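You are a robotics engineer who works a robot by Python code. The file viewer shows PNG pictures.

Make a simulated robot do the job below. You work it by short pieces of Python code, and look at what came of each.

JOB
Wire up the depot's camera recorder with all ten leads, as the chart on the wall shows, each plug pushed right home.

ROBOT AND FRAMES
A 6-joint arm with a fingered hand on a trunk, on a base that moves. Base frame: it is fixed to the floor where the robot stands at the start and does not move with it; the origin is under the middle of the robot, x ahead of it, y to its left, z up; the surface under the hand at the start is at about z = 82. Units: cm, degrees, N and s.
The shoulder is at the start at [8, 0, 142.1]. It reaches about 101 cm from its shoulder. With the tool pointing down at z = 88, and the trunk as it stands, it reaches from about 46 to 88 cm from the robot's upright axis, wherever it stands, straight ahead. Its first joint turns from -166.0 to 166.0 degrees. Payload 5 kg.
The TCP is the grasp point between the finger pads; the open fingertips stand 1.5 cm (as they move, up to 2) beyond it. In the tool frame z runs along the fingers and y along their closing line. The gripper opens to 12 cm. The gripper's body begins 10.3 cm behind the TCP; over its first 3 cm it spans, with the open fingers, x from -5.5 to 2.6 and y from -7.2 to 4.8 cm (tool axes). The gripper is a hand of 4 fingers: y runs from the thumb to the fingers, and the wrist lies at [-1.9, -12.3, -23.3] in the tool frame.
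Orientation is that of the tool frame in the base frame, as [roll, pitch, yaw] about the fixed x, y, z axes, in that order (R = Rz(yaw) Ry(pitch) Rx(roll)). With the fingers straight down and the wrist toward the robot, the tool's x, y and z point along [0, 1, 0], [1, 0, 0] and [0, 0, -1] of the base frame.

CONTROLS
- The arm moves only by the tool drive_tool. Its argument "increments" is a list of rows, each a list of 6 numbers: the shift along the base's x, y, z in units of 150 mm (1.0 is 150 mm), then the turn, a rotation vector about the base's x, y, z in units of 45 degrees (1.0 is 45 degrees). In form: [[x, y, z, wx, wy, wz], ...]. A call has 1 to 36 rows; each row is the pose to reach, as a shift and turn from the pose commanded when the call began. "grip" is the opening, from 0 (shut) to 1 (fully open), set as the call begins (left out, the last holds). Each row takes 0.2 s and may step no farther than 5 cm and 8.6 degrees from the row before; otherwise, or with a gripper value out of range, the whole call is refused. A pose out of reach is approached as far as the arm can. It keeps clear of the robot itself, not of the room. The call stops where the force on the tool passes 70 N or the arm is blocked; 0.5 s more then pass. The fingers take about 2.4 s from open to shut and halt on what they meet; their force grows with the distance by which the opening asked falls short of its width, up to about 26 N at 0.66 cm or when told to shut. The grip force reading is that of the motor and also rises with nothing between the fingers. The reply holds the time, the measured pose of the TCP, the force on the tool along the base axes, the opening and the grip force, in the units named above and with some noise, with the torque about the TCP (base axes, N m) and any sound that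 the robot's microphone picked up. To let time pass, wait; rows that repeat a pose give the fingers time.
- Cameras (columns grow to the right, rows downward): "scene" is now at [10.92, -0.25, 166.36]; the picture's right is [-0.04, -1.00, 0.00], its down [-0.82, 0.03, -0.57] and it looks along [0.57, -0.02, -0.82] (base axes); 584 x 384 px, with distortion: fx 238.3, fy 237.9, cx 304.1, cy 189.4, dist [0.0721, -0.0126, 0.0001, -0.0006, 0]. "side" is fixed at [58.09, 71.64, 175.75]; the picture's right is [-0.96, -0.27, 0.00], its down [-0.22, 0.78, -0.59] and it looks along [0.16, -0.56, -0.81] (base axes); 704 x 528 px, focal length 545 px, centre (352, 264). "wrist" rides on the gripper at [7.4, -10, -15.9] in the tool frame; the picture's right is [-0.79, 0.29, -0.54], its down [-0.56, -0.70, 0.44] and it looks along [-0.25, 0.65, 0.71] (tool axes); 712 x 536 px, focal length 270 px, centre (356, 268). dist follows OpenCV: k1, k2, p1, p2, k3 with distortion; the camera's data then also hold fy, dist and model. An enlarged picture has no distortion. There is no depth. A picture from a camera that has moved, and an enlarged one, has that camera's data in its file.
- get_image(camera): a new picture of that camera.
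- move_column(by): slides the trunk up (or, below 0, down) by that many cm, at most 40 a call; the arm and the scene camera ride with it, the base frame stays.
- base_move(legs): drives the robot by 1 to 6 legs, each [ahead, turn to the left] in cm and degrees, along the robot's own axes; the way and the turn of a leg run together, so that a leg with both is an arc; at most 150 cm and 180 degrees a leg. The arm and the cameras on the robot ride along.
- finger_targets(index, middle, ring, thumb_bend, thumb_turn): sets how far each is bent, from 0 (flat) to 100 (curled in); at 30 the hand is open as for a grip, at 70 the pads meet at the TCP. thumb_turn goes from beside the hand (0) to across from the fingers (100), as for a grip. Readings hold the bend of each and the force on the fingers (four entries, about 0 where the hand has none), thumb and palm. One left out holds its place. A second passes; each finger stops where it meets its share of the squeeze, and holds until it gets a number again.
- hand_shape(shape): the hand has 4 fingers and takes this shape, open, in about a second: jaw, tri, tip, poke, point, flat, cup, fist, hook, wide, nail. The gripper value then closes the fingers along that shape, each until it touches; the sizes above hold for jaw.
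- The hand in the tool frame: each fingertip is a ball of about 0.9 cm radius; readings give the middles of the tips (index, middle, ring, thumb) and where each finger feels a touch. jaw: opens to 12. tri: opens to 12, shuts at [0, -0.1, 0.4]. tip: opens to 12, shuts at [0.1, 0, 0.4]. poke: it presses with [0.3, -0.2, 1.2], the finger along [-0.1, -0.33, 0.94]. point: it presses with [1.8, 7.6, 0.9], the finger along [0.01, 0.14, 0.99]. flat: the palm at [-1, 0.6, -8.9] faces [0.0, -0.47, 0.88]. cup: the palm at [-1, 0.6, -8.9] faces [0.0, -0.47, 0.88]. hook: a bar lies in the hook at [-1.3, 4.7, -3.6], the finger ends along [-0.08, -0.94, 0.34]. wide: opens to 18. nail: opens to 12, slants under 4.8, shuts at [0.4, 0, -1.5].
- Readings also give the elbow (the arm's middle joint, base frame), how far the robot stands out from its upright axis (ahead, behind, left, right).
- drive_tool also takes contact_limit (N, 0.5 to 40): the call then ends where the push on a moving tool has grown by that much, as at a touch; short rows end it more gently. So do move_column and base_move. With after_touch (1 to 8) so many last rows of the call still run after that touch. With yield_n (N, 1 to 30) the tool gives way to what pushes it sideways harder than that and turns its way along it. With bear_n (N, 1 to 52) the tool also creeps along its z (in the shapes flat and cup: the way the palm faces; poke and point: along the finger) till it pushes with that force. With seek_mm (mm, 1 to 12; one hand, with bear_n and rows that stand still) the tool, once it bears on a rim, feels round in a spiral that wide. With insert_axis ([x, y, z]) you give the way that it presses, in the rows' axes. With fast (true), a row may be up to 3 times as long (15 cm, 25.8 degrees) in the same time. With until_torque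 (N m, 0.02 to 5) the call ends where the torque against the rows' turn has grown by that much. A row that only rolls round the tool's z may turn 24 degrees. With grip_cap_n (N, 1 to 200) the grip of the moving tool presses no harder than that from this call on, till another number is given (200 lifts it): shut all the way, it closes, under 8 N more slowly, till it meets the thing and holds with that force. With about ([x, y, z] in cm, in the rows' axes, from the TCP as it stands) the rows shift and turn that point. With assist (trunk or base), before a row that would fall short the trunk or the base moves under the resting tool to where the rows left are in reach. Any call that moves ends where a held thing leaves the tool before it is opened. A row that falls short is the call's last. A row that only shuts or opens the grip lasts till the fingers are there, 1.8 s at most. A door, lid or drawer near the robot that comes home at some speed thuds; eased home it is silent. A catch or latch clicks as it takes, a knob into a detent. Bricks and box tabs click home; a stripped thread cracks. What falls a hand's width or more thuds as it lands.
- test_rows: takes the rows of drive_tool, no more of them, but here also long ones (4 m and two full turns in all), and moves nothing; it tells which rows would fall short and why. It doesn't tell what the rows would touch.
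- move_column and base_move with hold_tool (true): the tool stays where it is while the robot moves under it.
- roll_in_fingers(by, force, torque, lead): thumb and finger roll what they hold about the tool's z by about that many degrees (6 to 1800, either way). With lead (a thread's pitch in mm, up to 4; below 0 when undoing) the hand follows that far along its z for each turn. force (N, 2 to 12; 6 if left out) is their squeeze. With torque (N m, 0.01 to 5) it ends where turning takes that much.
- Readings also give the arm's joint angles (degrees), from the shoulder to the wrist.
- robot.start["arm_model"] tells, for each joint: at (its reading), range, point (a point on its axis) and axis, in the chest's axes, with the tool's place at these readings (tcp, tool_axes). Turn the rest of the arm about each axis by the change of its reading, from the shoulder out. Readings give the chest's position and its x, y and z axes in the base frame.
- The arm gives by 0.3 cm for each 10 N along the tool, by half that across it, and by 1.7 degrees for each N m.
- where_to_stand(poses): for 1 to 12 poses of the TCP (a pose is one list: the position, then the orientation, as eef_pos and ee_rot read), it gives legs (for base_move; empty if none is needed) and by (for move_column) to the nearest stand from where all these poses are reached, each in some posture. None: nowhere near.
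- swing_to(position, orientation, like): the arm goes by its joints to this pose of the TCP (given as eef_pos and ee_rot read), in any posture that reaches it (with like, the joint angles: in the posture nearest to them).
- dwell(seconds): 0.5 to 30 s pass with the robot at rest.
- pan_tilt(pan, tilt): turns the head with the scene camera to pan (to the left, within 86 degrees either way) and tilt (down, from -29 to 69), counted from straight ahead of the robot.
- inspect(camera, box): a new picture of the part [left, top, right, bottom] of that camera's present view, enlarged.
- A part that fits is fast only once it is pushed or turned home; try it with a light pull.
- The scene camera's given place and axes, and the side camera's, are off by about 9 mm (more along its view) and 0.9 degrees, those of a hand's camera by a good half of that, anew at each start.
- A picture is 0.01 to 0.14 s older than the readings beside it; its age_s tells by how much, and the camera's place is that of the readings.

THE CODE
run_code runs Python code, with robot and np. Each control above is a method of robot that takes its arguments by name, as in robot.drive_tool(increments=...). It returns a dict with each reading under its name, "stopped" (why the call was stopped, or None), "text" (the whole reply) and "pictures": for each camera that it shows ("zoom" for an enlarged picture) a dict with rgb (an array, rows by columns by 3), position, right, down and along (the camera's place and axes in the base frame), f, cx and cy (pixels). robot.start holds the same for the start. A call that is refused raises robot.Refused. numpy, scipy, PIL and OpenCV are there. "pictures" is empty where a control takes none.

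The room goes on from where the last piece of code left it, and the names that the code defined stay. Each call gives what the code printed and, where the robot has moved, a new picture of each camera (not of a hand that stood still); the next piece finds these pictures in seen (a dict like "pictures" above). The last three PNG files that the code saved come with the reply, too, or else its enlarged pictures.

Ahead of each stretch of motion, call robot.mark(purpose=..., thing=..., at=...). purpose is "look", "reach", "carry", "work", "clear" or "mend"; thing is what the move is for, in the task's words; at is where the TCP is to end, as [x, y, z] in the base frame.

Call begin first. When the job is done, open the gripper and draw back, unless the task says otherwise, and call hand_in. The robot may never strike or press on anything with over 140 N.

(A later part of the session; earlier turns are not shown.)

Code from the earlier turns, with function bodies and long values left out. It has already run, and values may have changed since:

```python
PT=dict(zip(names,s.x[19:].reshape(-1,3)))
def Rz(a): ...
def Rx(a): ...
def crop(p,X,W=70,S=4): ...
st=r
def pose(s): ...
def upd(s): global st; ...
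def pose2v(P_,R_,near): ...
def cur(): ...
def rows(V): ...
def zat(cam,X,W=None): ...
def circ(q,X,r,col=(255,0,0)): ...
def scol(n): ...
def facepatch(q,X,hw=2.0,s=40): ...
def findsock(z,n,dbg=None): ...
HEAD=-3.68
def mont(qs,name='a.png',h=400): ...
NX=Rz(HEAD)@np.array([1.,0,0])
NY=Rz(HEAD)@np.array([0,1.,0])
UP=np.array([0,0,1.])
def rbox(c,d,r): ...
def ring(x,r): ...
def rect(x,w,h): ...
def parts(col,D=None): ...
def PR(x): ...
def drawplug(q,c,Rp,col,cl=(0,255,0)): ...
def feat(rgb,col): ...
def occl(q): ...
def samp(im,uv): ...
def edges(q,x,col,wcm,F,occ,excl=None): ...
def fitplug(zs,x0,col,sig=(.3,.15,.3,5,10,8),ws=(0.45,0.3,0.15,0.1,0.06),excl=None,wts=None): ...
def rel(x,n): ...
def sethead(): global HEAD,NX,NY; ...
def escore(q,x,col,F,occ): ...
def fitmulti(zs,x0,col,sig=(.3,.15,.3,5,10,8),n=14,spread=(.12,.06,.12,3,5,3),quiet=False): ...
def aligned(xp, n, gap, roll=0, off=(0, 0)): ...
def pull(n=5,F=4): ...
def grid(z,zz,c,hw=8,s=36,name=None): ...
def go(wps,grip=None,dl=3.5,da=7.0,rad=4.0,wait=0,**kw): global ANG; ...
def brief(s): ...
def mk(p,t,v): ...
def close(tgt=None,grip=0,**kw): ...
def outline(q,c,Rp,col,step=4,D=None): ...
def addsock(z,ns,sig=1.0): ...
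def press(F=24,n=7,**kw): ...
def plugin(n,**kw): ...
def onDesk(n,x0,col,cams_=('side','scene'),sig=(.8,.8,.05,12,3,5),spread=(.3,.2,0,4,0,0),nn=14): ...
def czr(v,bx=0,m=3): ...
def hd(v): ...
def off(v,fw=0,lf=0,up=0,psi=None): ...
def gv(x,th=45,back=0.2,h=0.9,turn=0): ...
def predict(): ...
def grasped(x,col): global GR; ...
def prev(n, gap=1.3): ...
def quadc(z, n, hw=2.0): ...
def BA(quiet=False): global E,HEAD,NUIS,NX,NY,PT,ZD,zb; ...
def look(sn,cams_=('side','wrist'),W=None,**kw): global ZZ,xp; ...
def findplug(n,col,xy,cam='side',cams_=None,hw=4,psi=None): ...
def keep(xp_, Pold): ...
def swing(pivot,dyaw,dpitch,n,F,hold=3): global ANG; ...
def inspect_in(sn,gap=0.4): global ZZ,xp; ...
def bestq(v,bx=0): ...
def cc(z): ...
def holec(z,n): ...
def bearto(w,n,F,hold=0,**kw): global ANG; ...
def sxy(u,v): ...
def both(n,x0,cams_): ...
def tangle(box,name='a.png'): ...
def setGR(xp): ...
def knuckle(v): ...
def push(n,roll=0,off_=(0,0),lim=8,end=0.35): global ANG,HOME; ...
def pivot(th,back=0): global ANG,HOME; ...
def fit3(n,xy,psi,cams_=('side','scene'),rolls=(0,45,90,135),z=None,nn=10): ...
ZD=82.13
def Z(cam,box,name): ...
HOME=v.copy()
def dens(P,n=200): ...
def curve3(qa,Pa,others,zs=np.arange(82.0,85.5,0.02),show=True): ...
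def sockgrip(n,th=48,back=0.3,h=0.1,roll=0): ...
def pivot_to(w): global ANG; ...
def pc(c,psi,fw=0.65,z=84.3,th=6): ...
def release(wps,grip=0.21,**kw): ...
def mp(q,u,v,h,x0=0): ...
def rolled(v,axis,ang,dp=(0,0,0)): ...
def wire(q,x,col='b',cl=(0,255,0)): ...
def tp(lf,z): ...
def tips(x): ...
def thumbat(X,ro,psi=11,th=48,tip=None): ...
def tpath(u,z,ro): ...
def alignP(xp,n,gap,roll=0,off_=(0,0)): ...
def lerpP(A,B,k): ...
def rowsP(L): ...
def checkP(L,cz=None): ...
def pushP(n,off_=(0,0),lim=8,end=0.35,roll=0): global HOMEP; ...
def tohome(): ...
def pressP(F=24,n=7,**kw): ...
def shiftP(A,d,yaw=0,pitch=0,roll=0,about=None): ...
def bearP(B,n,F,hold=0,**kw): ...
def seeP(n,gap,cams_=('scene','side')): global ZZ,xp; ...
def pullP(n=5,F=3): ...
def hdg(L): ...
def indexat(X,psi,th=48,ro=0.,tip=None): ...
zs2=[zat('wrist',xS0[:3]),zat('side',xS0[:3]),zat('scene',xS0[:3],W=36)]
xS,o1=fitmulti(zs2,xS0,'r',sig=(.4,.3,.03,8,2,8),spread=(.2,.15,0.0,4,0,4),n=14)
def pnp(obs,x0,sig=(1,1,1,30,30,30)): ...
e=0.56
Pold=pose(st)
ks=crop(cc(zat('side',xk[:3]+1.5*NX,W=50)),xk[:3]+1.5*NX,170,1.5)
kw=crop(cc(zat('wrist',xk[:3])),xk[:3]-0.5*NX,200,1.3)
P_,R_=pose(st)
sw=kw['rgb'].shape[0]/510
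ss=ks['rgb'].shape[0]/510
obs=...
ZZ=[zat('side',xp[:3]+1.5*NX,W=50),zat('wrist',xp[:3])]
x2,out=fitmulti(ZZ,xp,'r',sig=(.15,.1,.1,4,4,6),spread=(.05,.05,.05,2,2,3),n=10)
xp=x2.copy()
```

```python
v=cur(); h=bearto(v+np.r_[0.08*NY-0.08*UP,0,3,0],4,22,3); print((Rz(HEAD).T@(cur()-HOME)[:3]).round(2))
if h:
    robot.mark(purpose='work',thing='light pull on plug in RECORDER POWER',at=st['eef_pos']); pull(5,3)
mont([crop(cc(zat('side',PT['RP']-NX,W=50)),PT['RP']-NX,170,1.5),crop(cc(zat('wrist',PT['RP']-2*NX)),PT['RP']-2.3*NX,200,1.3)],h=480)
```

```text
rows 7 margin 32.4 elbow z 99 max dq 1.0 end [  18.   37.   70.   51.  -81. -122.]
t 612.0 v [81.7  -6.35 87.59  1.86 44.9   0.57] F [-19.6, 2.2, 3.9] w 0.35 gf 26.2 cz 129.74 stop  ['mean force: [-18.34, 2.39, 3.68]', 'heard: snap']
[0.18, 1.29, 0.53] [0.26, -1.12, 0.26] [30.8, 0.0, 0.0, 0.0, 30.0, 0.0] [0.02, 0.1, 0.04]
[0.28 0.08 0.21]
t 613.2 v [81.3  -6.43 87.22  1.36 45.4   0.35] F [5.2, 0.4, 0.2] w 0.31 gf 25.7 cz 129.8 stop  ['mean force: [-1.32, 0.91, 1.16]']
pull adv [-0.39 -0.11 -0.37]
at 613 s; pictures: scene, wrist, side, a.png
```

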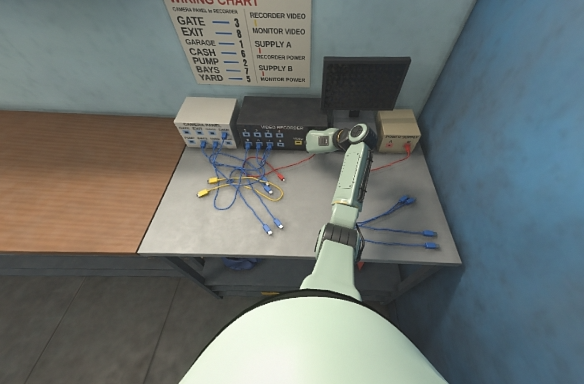

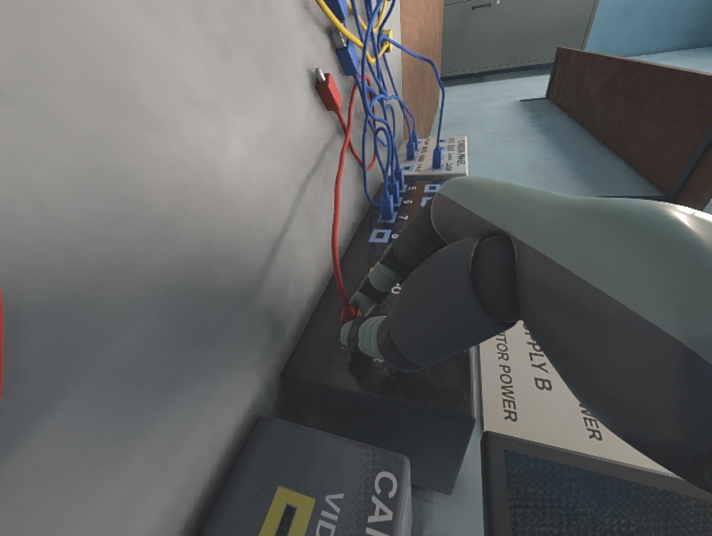

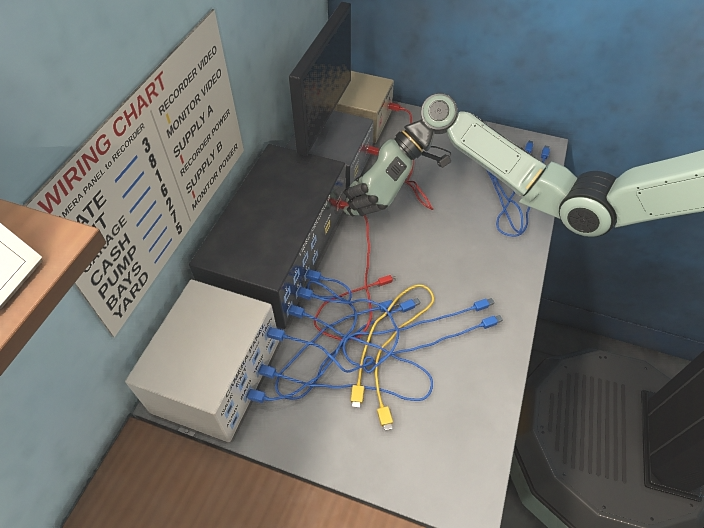

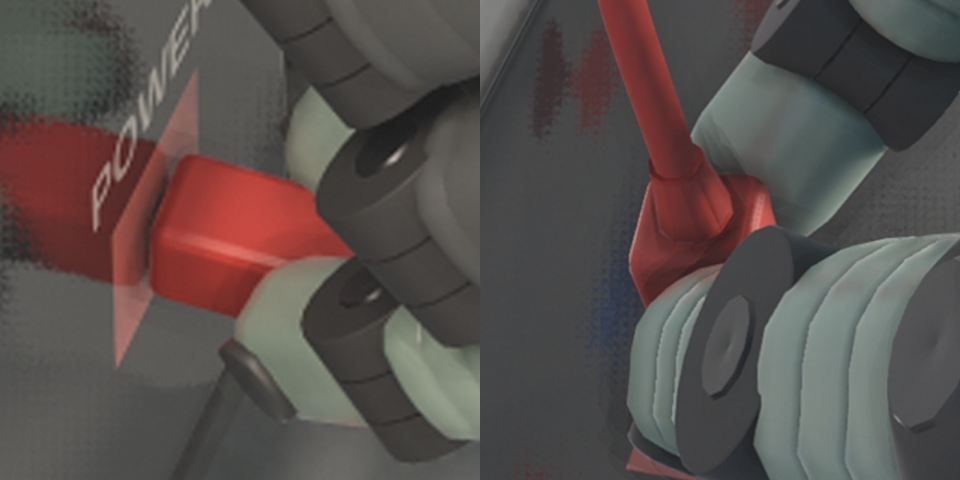

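```python
robot.mark(purpose='work',thing='push plug home in RECORDER POWER',at=st['eef_pos'])
k0=crop(cc(zat('side',PT['RP']-NX,W=50)),PT['RP']-0.5*NX,100,2.4)
press(18,5)
k1=crop(cc(zat('side',PT['RP']-NX,W=50)),PT['RP']-0.5*NX,100,2.4)
mont([k0,k1],h=480)
```

```text
t 614.5 v [81.68 -6.35 87.38  1.8  45.1   0.49] F [-16.3, 1.5, 2.7] w 0.37 gf 25.7 cz 129.71 stop  ['mean force: [-10.89, 1.43, 2.24]']
to home [0.26 0.08 0.  ] [29.2, 0.0, 0.0, 0.0, 28.2, 0.0]
at 615 s; pictures: scene, wrist, side, a.png
```

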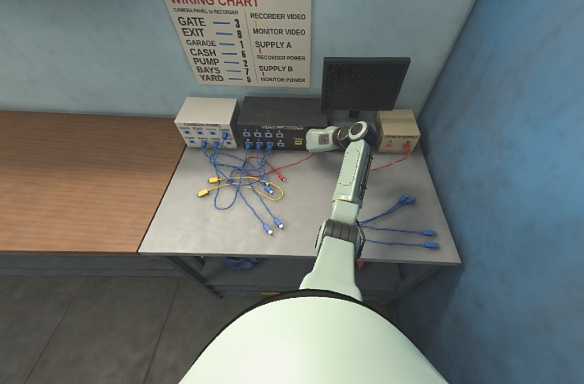

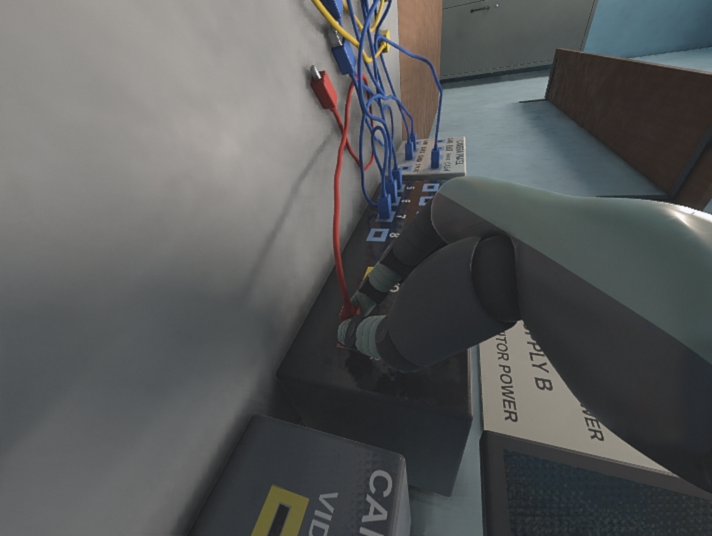

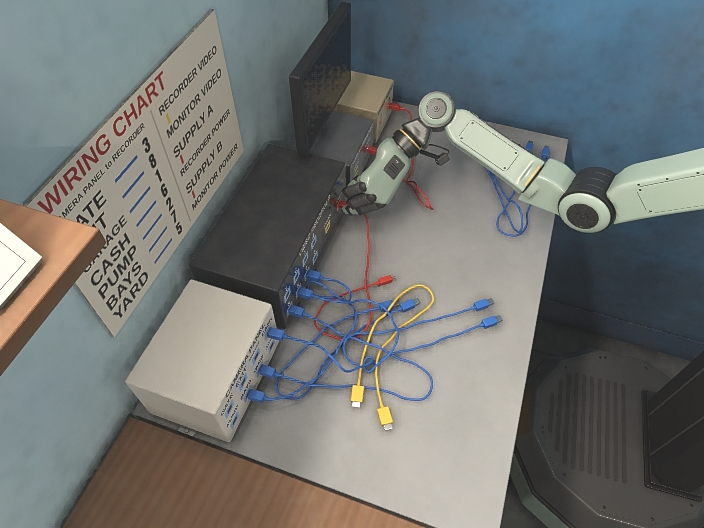

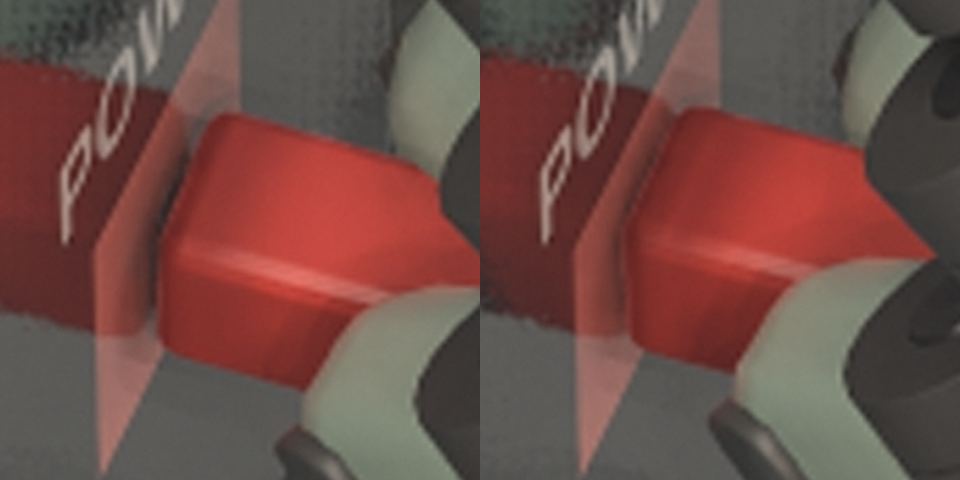

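```python
Z('side',[250,255,450,430],'s.png')
xN,out=findplug('R1n','r',(68,8.7),cams_=('side','scene')); mont(out,h=400); print(xN)
```

```text
plug [  69.37    7.64   82.71 -143.71    1.13   -6.65] sd [0.01 0.01 0.02 0.68 1.14 1.93] [127, 54] scores [179, 179, 179, 179, 179]
[  69.366    7.636   82.709 -143.712    1.135   -6.655]
at 615 s; pictures: s.png, a.png
```

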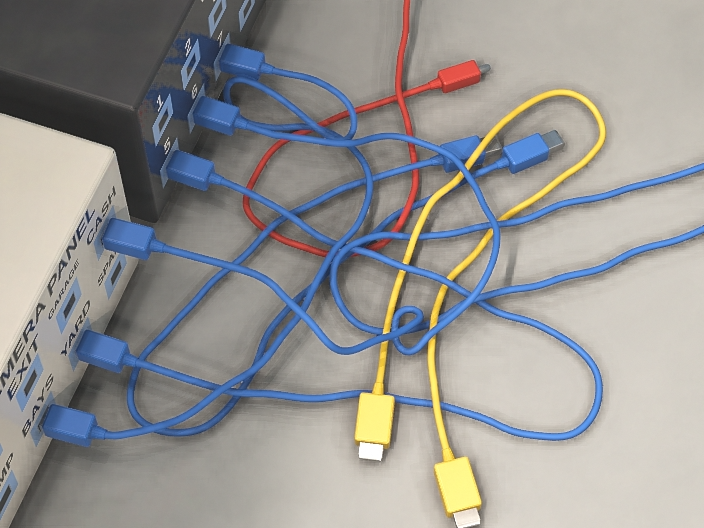

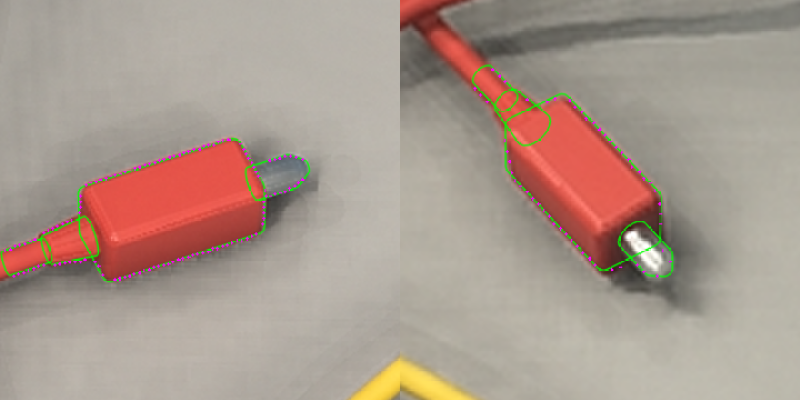

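```python
g=gv(xN,48,0.55,0.97,turn=8); g[5]=4; print(g,czr(g))
pre=off(g,fw=-0.3,up=2.8)
v=cur(); mk('reach','red lead, second plug',g)
go([v+np.r_[-1.5*NX+2.4*UP,0,0,0],np.r_[72,-1,93,-60,45,0],np.r_[69.5,7,91,-128,48,3],pre],grip=0.19,wait=3,rad=3)
upd(robot.dwell(seconds=0.5))
zs2=[zat('wrist',xN[:3]),zat('scene',xN[:3],W=36)]
xN2,o1=fitmulti(zs2,np.r_[xN[:2],ZD+0.6,xN[3],0,0],'r',sig=(.4,.4,.03,8,2,4),spread=(.2,.15,0.0,4,0,2),n=14); mont(o1,h=400); tips(xN2)
```

```text
[  69.81     7.961   83.1   -135.712   48.       4.   ] (121, 125)
unreachable [  69.927    7.953   86.848 -134.278   48.       3.814]
Traceback (most recent call last):
  File "code285", line 5, in <module>
    go([v+np.r_[-1.5*NX+2.4*UP,0,0,0],np.r_[72,-1,93,-60,45,0],np.r_[69.5,7,91,-128,48,3],pre],grip=0.19,wait=3,rad=3)
    ~~^^^^^^^^^^^^^^^^^^^^^^^^^^^^^^^^^^^^^^^^^^^^^^^^^^^^^^^^^^^^^^^^^^^^^^^^^^^^^^^^^^^^^^^^^^^^^^^^^^^^^^^^^^^^^^^^
  File "code34", line 6, in go
    if not check(V): raise RuntimeError('path')
                     ^^^^^^^^^^^^^^^^^^^^^^^^^^
RuntimeError: path
at 615 s; pictures: none, as the robot has not moved
```

```python
for th in (42,45,48):
    for tn in (8,14,20,26):
        g=gv(xN,th,0.55,0.97,turn=tn); g[5]=4; print(th,tn,czr(g),czr(g+[0,0,3,0,0,0]))
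```

```text
42 8 (121, 131) (124, 134)
42 14 (118, 135) (121, 138)
42 20 (120, 139) (119, 142)
42 26 (122, 142) (121, 145)
45 8 (121, 128) (124, 131)
45 14 (118, 133) (121, 136)
45 20 (119, 137) (118, 140)
45 26 (121, 140) (120, 143)
48 8 (121, 125) (124, 128)
48 14 (118, 130) (121, 133)
48 20 (118, 134) (117, 137)
48 26 (121, 138) (120, 141)
at 615 s; pictures: none, as the robot has not moved
```

```python
g=gv(xN,47,0.55,0.97,turn=17); g[5]=4; pre=off(g,fw=-0.3,up=2.8)
v=cur(); mk('reach','red lead, second plug',g)
go([v+np.r_[-1.5*NX+2.4*UP,0,0,0],np.r_[72,-1,93,-60,45,0],np.r_[69.5,7,91,-120,47,3],pre],grip=0.2,wait=3,rad=3)
upd(robot.dwell(seconds=0.5))
zs2=[zat('wrist',xN[:3]),zat('scene',xN[:3],W=36)]
xN2,o1=fitmulti(zs2,np.r_[xN[:2],ZD+0.6,xN[3],0,0],'r',sig=(.4,.4,.03,8,2,4),spread=(.2,.15,0.0,4,0,2),n=14); mont(o1,h=400); tips(xN2)
```

```text
rows 25 margin 11.0 elbow z 93 max dq 11.0 end [ -26.   50.   40.  -59. -103.   40.]
t 622.3 v [  70.49    8.11   85.75 -127.33   47.43    3.66] F [0.4, 1.2, 0.4] w 2.71 gf 0.0 cz 129.81 stop  []
plug [  69.52    7.85   82.79 -142.9    -0.06   -0.45] sd [0.01 0.02 0.01 0.55 0.41 1.13] [104, 53] scores [149, 149, 149, 149, 149]
index [-1.51  2.5   3.04] thumb [-0.39 -1.76  2.98] [0.0, 0.1, 0.0, 0.0, 0.0, 0.0]
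at 623 s; pictures: scene, wrist, side, a.png
```

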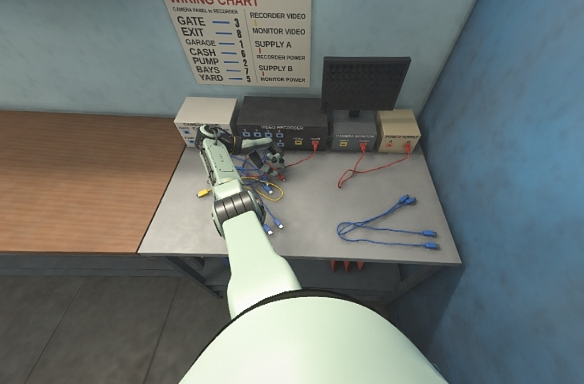

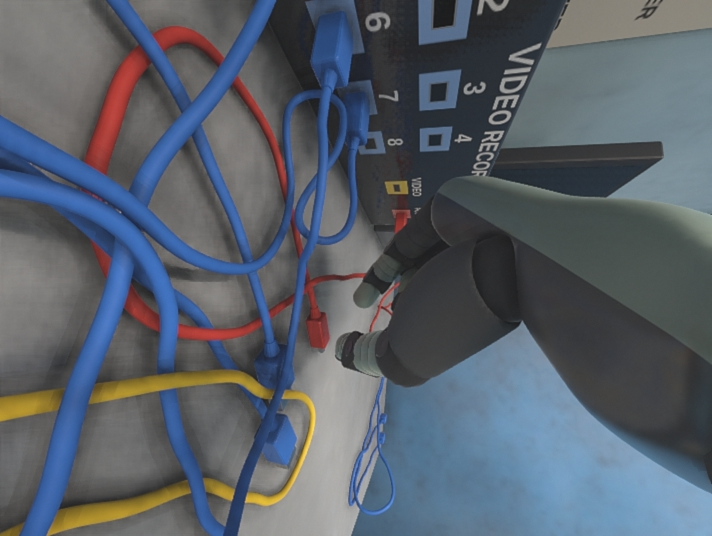

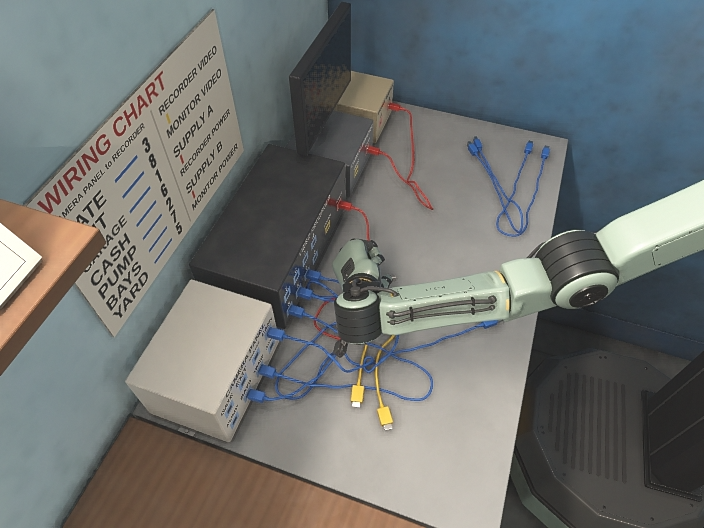

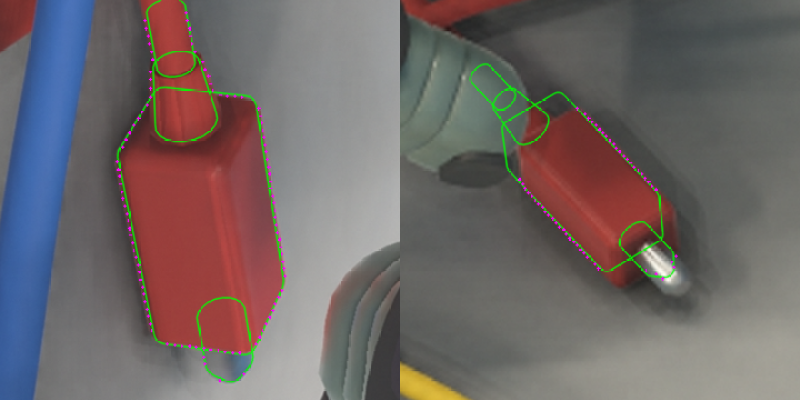

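```python
xN=np.r_[69.43,7.73,ZD+0.6,-143,0,0]; g=gv(xN,47,0.45,0.95,turn=15); g[5]=4
go([g],contact_limit=3); close(); xN[3]=-130; grasped(xN,'r')
w=np.r_[68,-17,90,-85,47,-8]
mk('carry','red lead to SUPPLY A',sockgrip('A'))
go([off(g,fw=3,up=1.5),np.r_[67,-5,88,-105,47,0],w],dl=2.5,rad=4)
```

```text
rows 2 margin 13.7 elbow z 107 max dq 2.0 end [ -25.   51.   33.  -58. -101.   46.]
t 624.4 v [  69.87    7.97   83.08 -127.75   46.96    4.17] F [0.3, 0.7, 1.4] w 2.71 gf 0.0 cz 129.82 stop  []
t 626.1 v [  69.84    7.86   83.03 -127.8    47.16    4.09] F [0.3, 0.6, 0.4] w 1.06 gf 11.5 cz 129.81 stop  ['mean force: [-0.08, 0.33, 1.41]']
[10.4, 0.0, 0.1, 0.1, 10.1, 0.0] [0.2, 1.18, 0.51] [-0.08, -1.45, 0.27]
{'th': np.float64(47.15695337269686), 'a': array([-0.68 ,  0.   ,  0.733]), 'back': 0.35325273854642375, 'h': np.float64(0.30358720512732873), 'col': 'r'} [  69.519    7.708   82.769 -127.494   -0.021   -3.888]
rows 13 margin 11.3 elbow z 93 max dq 11.0 end [  2.  22. 102. -31. -82. -34.]
t 629.2 v [ 68.22 -16.94  90.22 -85.15  46.6   -7.4 ] F [0.3, -0.2, 0.5] w 0.82 gf 12.4 cz 129.81 stop  []
at 629 s; pictures: scene, wrist, side
```

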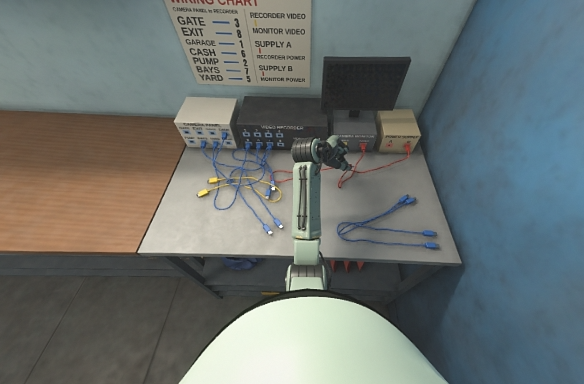

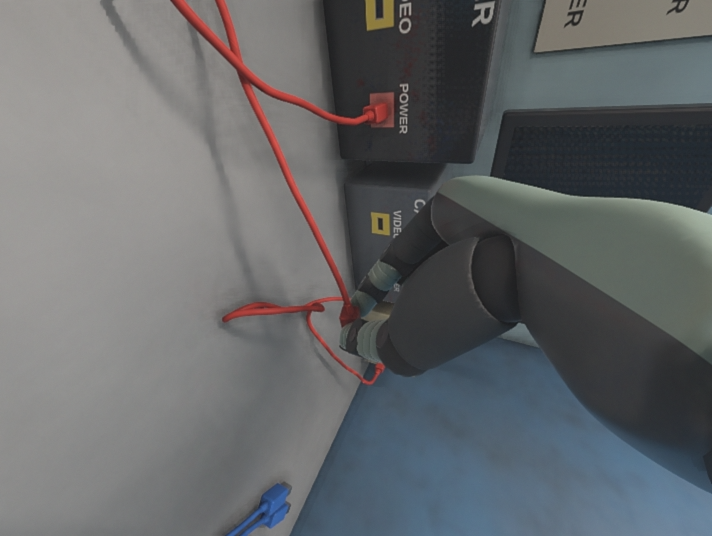

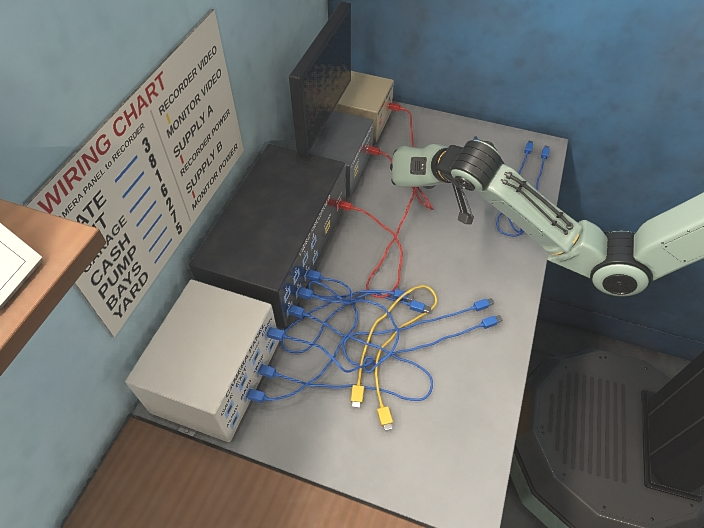

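```python
Z('side',[330,250,450,340],'s.png'); Z('scene',[235,160,305,206],'c.png')
```

```text
at 632 s; pictures: s.png, c.png
```

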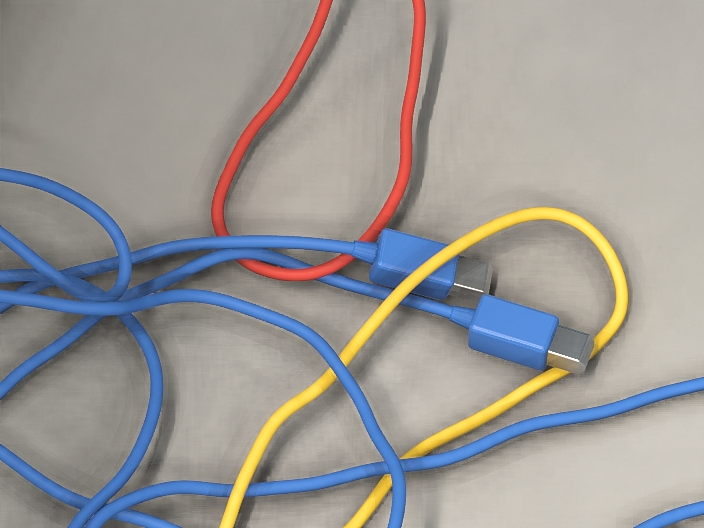

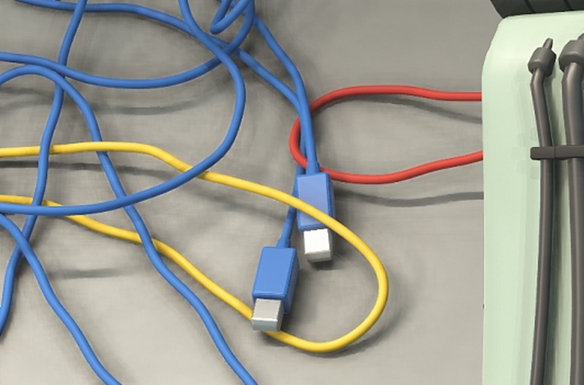

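```python
x=predict(); P_,R_=pose(st); c,Rp=PR(x); cd=PT['A']-(1.4+1.2+0.95)*NX; dR=Rz(HEAD)@Rx(-33)@Rp.T
p=pose2v(cd+dR@(P_-c),dR@R_,np.array([HEAD,47,-33])); print(x,p,czr(p))
mk('carry','red lead to SUPPLY A',p)
go([np.r_[69.5,-29,90,-45,47,-22],p+np.r_[-3.5*NX+0.8*UP+0.5*NY,-6,0,0],p],rad=4,dl=2.5,contact_limit=4)
upd(robot.dwell(seconds=0.5)); brief(st)
look('A')
```

```text
[ 68.082 -17.219  90.064 -83.249  -1.07  -14.735] [ 77.736 -35.868  86.653  -5.901  48.39  -25.613] (116, 144)
rows 15 margin 27.1 elbow z 93 max dq 9.0 end [  35.   44.   59.   35.  -80. -145.]
t 641.4 v [ 77.6  -35.72  86.55  -5.78  48.7  -25.95] F [-1.0, 0.1, 0.7] w 0.81 gf 11.7 cz 129.81 stop  []
t 642.0 v [ 77.65 -35.9   86.6   -5.78  48.7  -25.95] F [-0.1, 0.6, -0.2] w 0.81 gf 11.4 cz 129.81 stop  ['mean force: [0.02, 0.42, -0.39]']
plug [ 77.84 -35.93  86.26 -13.99  -1.31 -29.98] sd [0.02 0.01 0.02 0.86 0.62 1.41] [32, 46] scores [61, 60, 54, 53, 53]
A tip rel [-1.39 -0.27 -0.36] body front rel [-2.32 -0.1  -0.34] ang [-10.3  -1.3 -30. ]
vs predicted [-0.1   0.16 -0.19] [-9.3 -2.4  4.8]
at 643 s; pictures: scene, wrist, side, a.png
```

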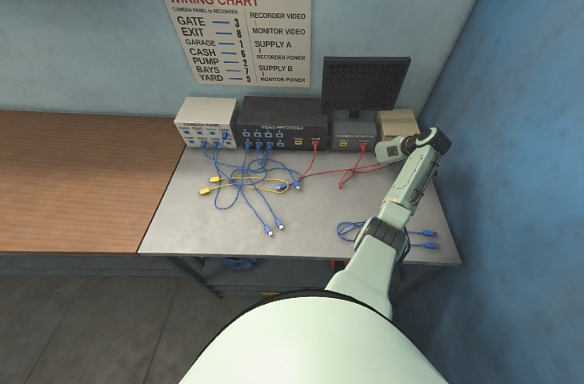

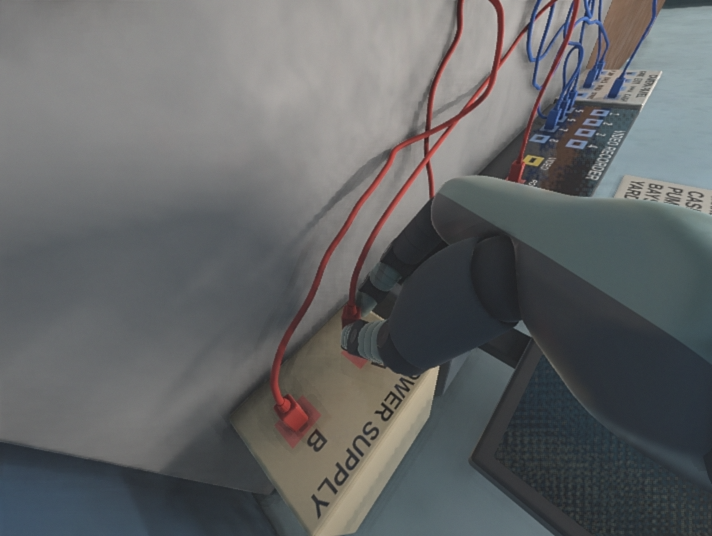

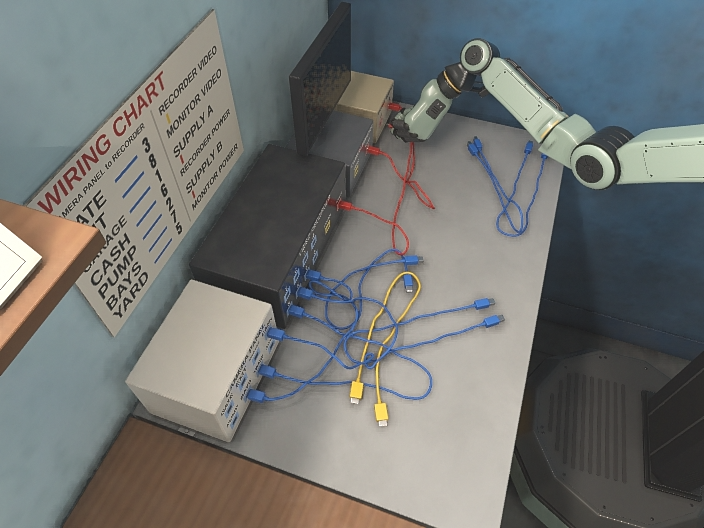

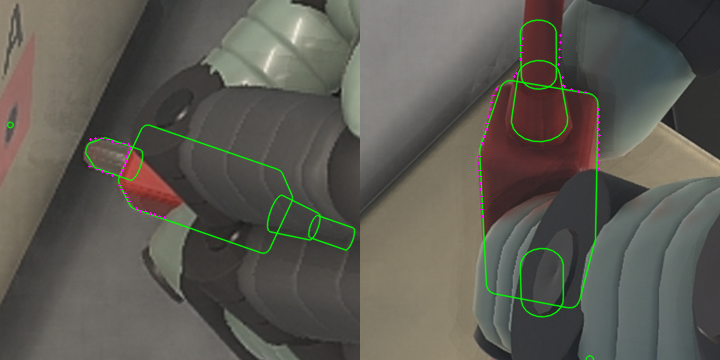

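```python
import inspect as _i
print(cur(), xp)
```

```text
[ 77.645 -35.902  86.596  -5.777  48.704 -25.945] [ 77.844 -35.934  86.256 -13.995  -1.312 -29.985]
at 643 s; pictures: none, as the robot has not moved
```

```python
upd(robot.dwell(seconds=0.5)); look('A'); print(xp, aligned(xp,'A',1.35,roll=xp[5]))
```

```text
plug [ 77.84 -35.93  86.26 -14.23  -1.37 -29.86] sd [0.02 0.01 0.02 0.88 0.63 1.41] [32, 45] scores [59, 52, 49, 48, 47]
A tip rel [-1.4  -0.28 -0.36] body front rel [-2.33 -0.1  -0.33] ang [-10.6  -1.4 -29.9]
vs predicted [-0.11  0.16 -0.21] [-9.5 -2.5  5. ]
[ 77.838 -35.928  86.26  -14.228  -1.375 -29.857] [ 78.578 -36.142  86.911   4.031  50.219 -26.137]
at 643 s; pictures: scene, wrist, side, a.png
```

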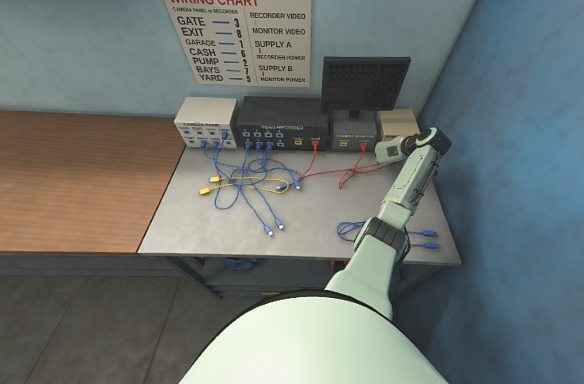

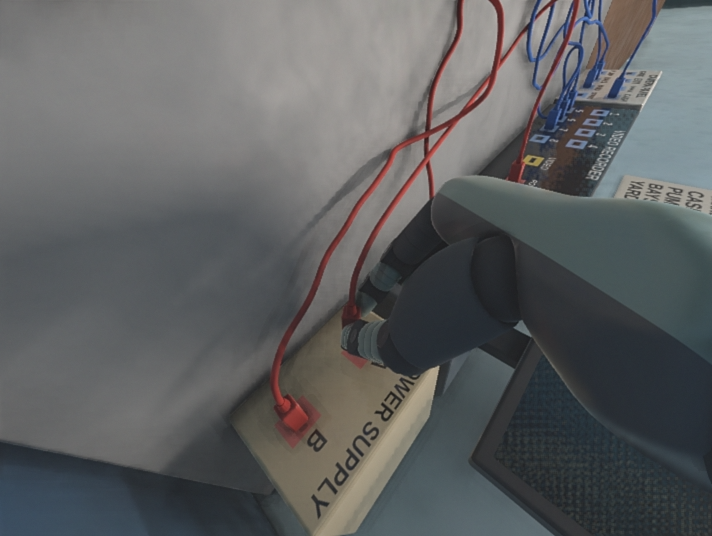

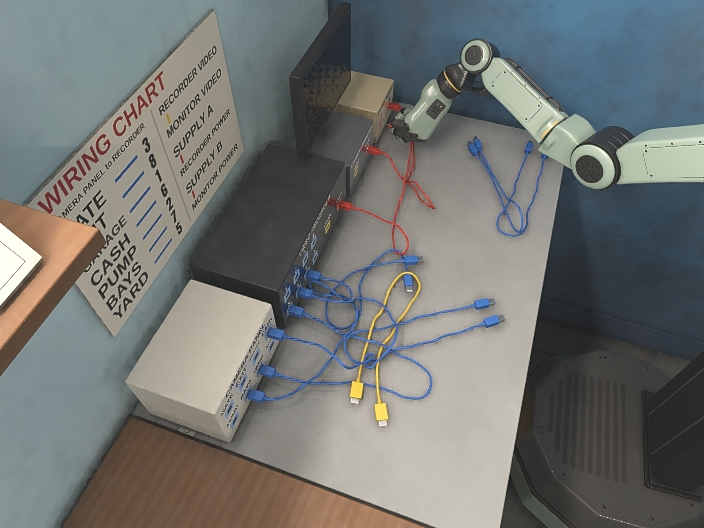

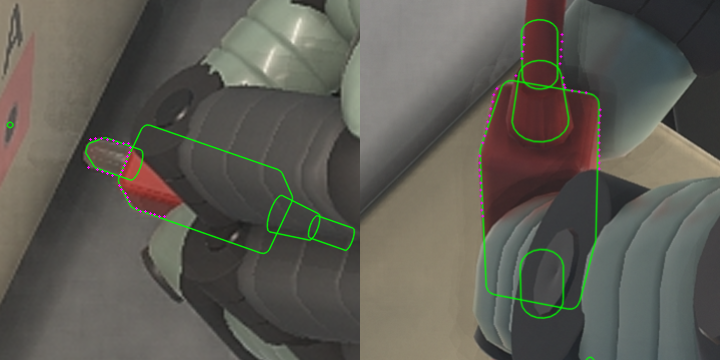

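```python
Pold=pose(st); a=aligned(xp,'A',1.45,roll=xp[5]); mk('carry','red plug to supply A',a)
go([a],dl=1.0,da=3.5,contact_limit=4); upd(robot.dwell(seconds=0.5))
x0=keep(xp,Pold)
ZZ=[zat(c,x0[:3]+(1.5 if c!='wrist' else 0.6)*PR(x0)[1][:,0]) for c in ('side','wrist')]
xp,out=fitmulti(ZZ,x0,'r',sig=(.3,.1,.25,4,8,4)); rel(xp,'A')
for k in out: circ(k,PT['A'],0.05,(0,255,0))
mont(out,h=460)
```

```text
rows 5 margin 13.0 elbow z 103 max dq 4.0 end [  37.   49.   49.   40.  -82. -159.]
t 644.5 v [ 78.47 -35.93  86.73   4.04  50.07 -26.14] F [0.3, 0.6, -0.5] w 0.82 gf 11.7 cz 129.81 stop  []
plug [ 78.79 -36.22  86.37  -5.62  -1.15 -26.61] sd [0.01 0.02 0.01 0.82 0.66 1.32] [48, 46] scores [80, 78, 78, 78, 78]
A tip rel [-0.39 -0.16 -0.24] body front rel [-1.34 -0.13 -0.22] ang [ -2.   -1.1 -26.6]
at 645 s; pictures: scene, wrist, side, a.png
```

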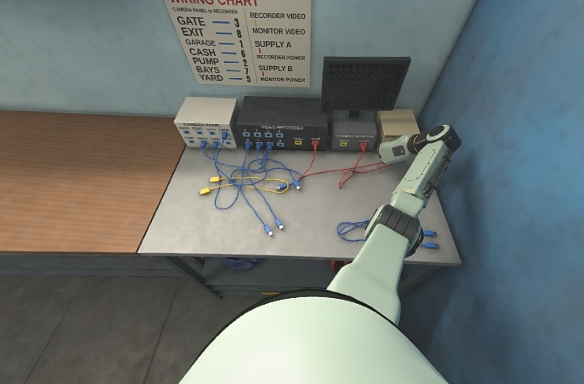

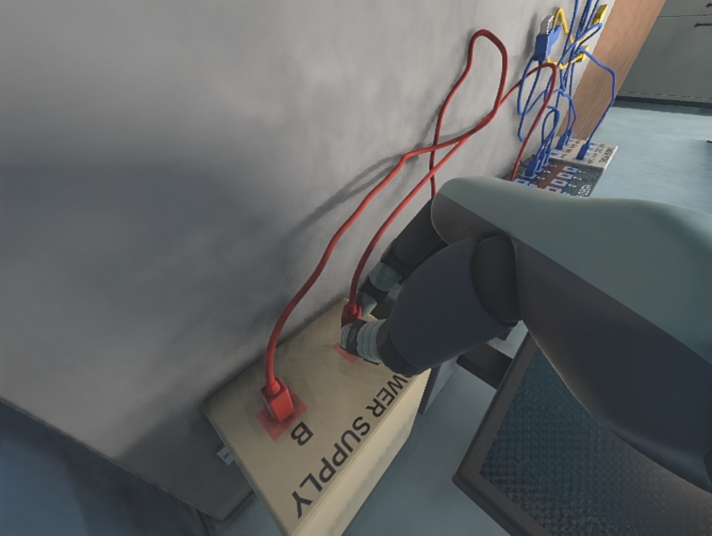

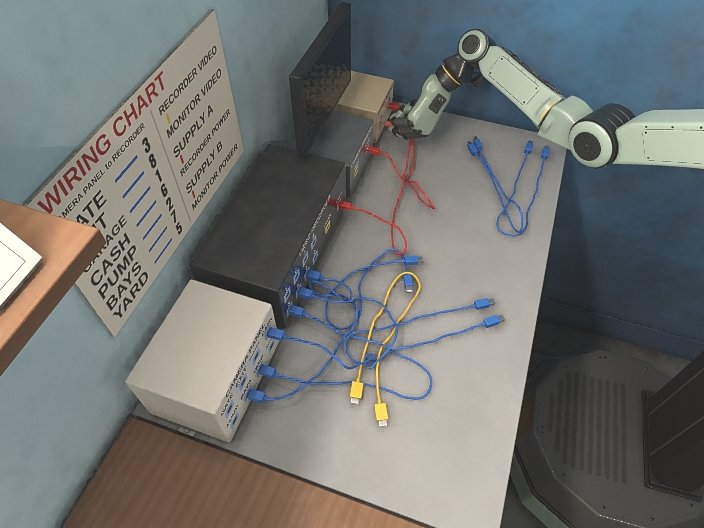

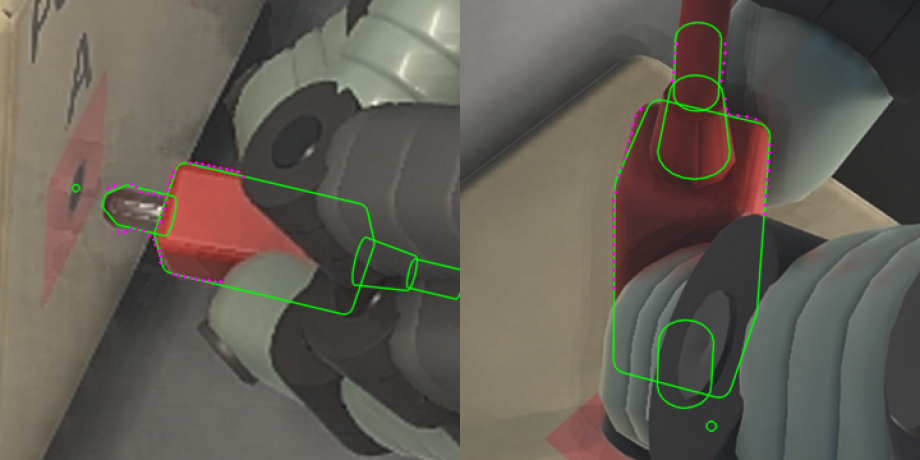

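```python
ok=push('A',roll=xp[5],lim=8,end=0.2); print(ok)
```

```text
rows 7 margin 9.4 elbow z 106 max dq 1.0 end [  37.   52.   44.   42.  -80. -163.]
t 647.0 v [ 79.4  -36.1   87.11   5.53  51.39 -26.24] F [-5.1, 0.5, 1.7] w 0.95 gf 26.5 cz 129.77 stop  []
to home [-0.38 -0.15  0.18] knuckle room 2.08
True
at 647 s; pictures: scene, wrist, side
```

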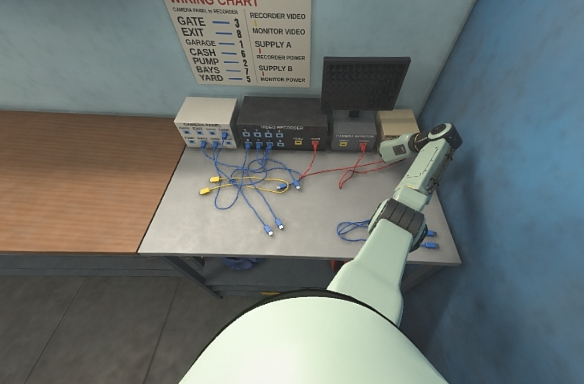

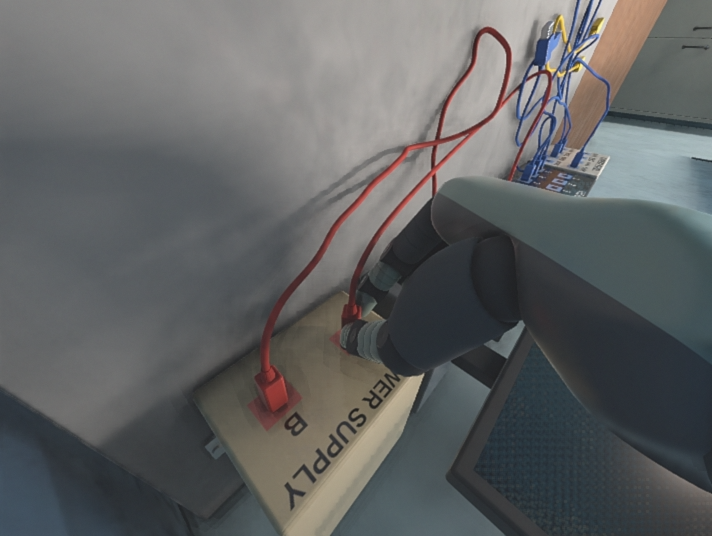

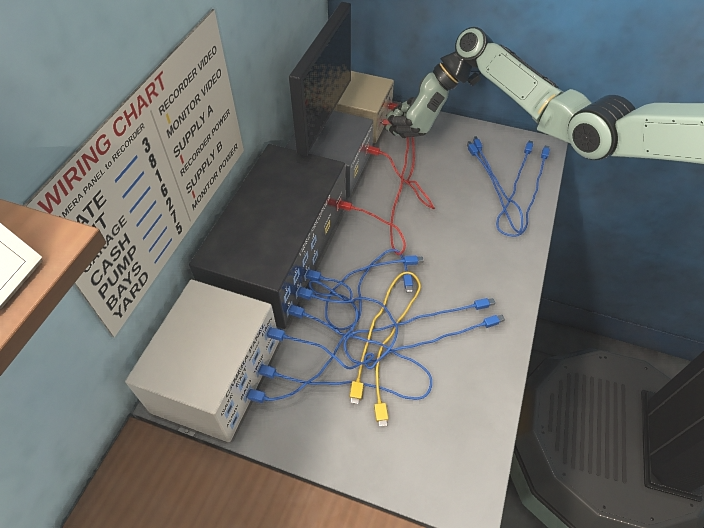

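```python
h=bearto(cur()+np.r_[0.06*NY-0.08*UP,0,1,0],4,22,3); print(h, st['text'][-200:])
print('to home',(Rz(HEAD).T@(cur()-HOME)[:3]).round(2))
k=zat('side',PT['A']-1*NX); k2=zat('side',PT['B']-1*NX); k3=zat('wrist',PT['B']-1*NX); mont([cc(k) if False else k,k2,k3],h=400)
```

```text
rows 7 margin 8.3 elbow z 107 max dq 0.0 end [  37.   51.   44.   43.  -80. -164.]
t 648.7 v [ 80.   -36.04  87.06   5.26  51.99 -26.18] F [-19.8, 3.8, 2.2] w 0.92 gf 26.2 cz 129.79 stop  ['mean force: [-17.02, 2.46, 2.95]', 'heard: snap']
[0.22, 1.35, 0.52] [-0.01, -1.26, 0.32] [30.2, 0.0, 0.1, 0.0, 28.7, 0.0] [-0.01, 0.0, -0.08]
True stands out: [81.8, 29.6, 33.8, 48.1]
chest position: [-0.42, 0.06, 129.79]
chest axes: [[1.0, -0.0002, 0.0027], [0.0002, 1.0, -0.0004], [-0.0027, 0.0004, 1.0]]
head pan, tilt: [-2.1, 55.2]
heard: snap
to home [ 0.22 -0.05  0.14]
at 649 s; pictures: scene, wrist, side, a.png
```

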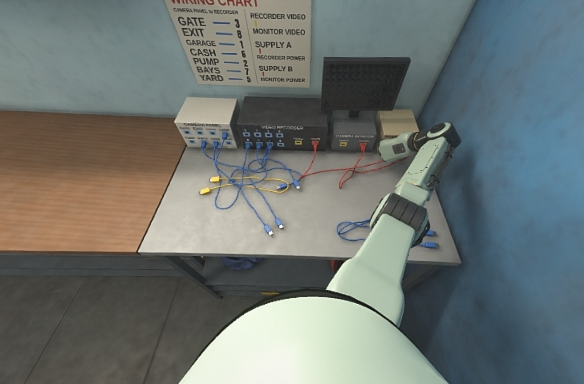

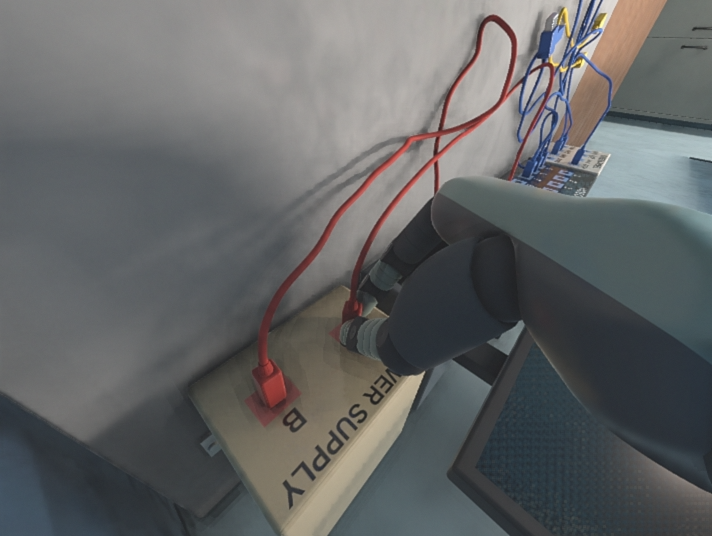

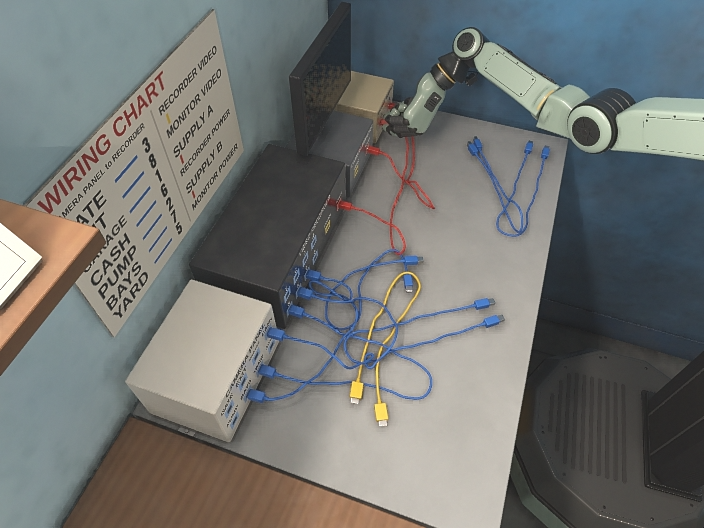

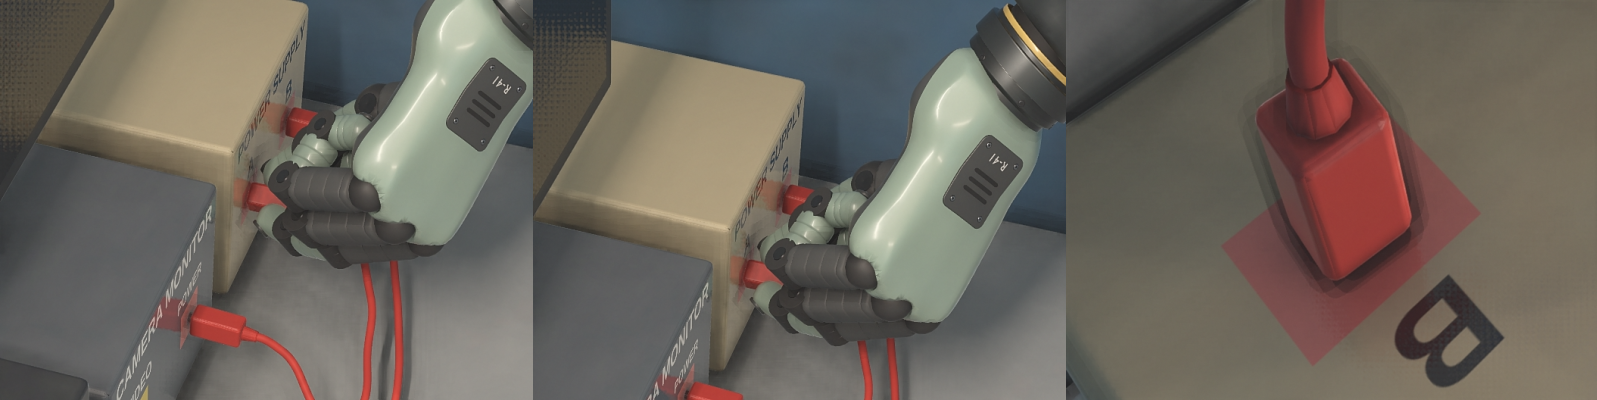

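```python
robot.mark(purpose='work',thing='light pull on plug in supply A',at=st['eef_pos']); pull(5,3)
ks=[zat('side',PT[n]-0.7*NX,W=20) if False else zat('side',PT[n]-0.7*NX,20) for n in ('A','B','MP','RP')]
mont(ks,h=400)
```

```text
t 650.1 v [ 79.82 -36.09  86.86   5.13  52.38 -26.38] F [4.3, -2.1, 0.0] w 0.81 gf 25.7 cz 129.83 stop  ['mean force: [-0.02, -1.18, 0.84]']
pull adv [-0.18 -0.06 -0.2 ]
at 650 s; pictures: scene, wrist, side
```

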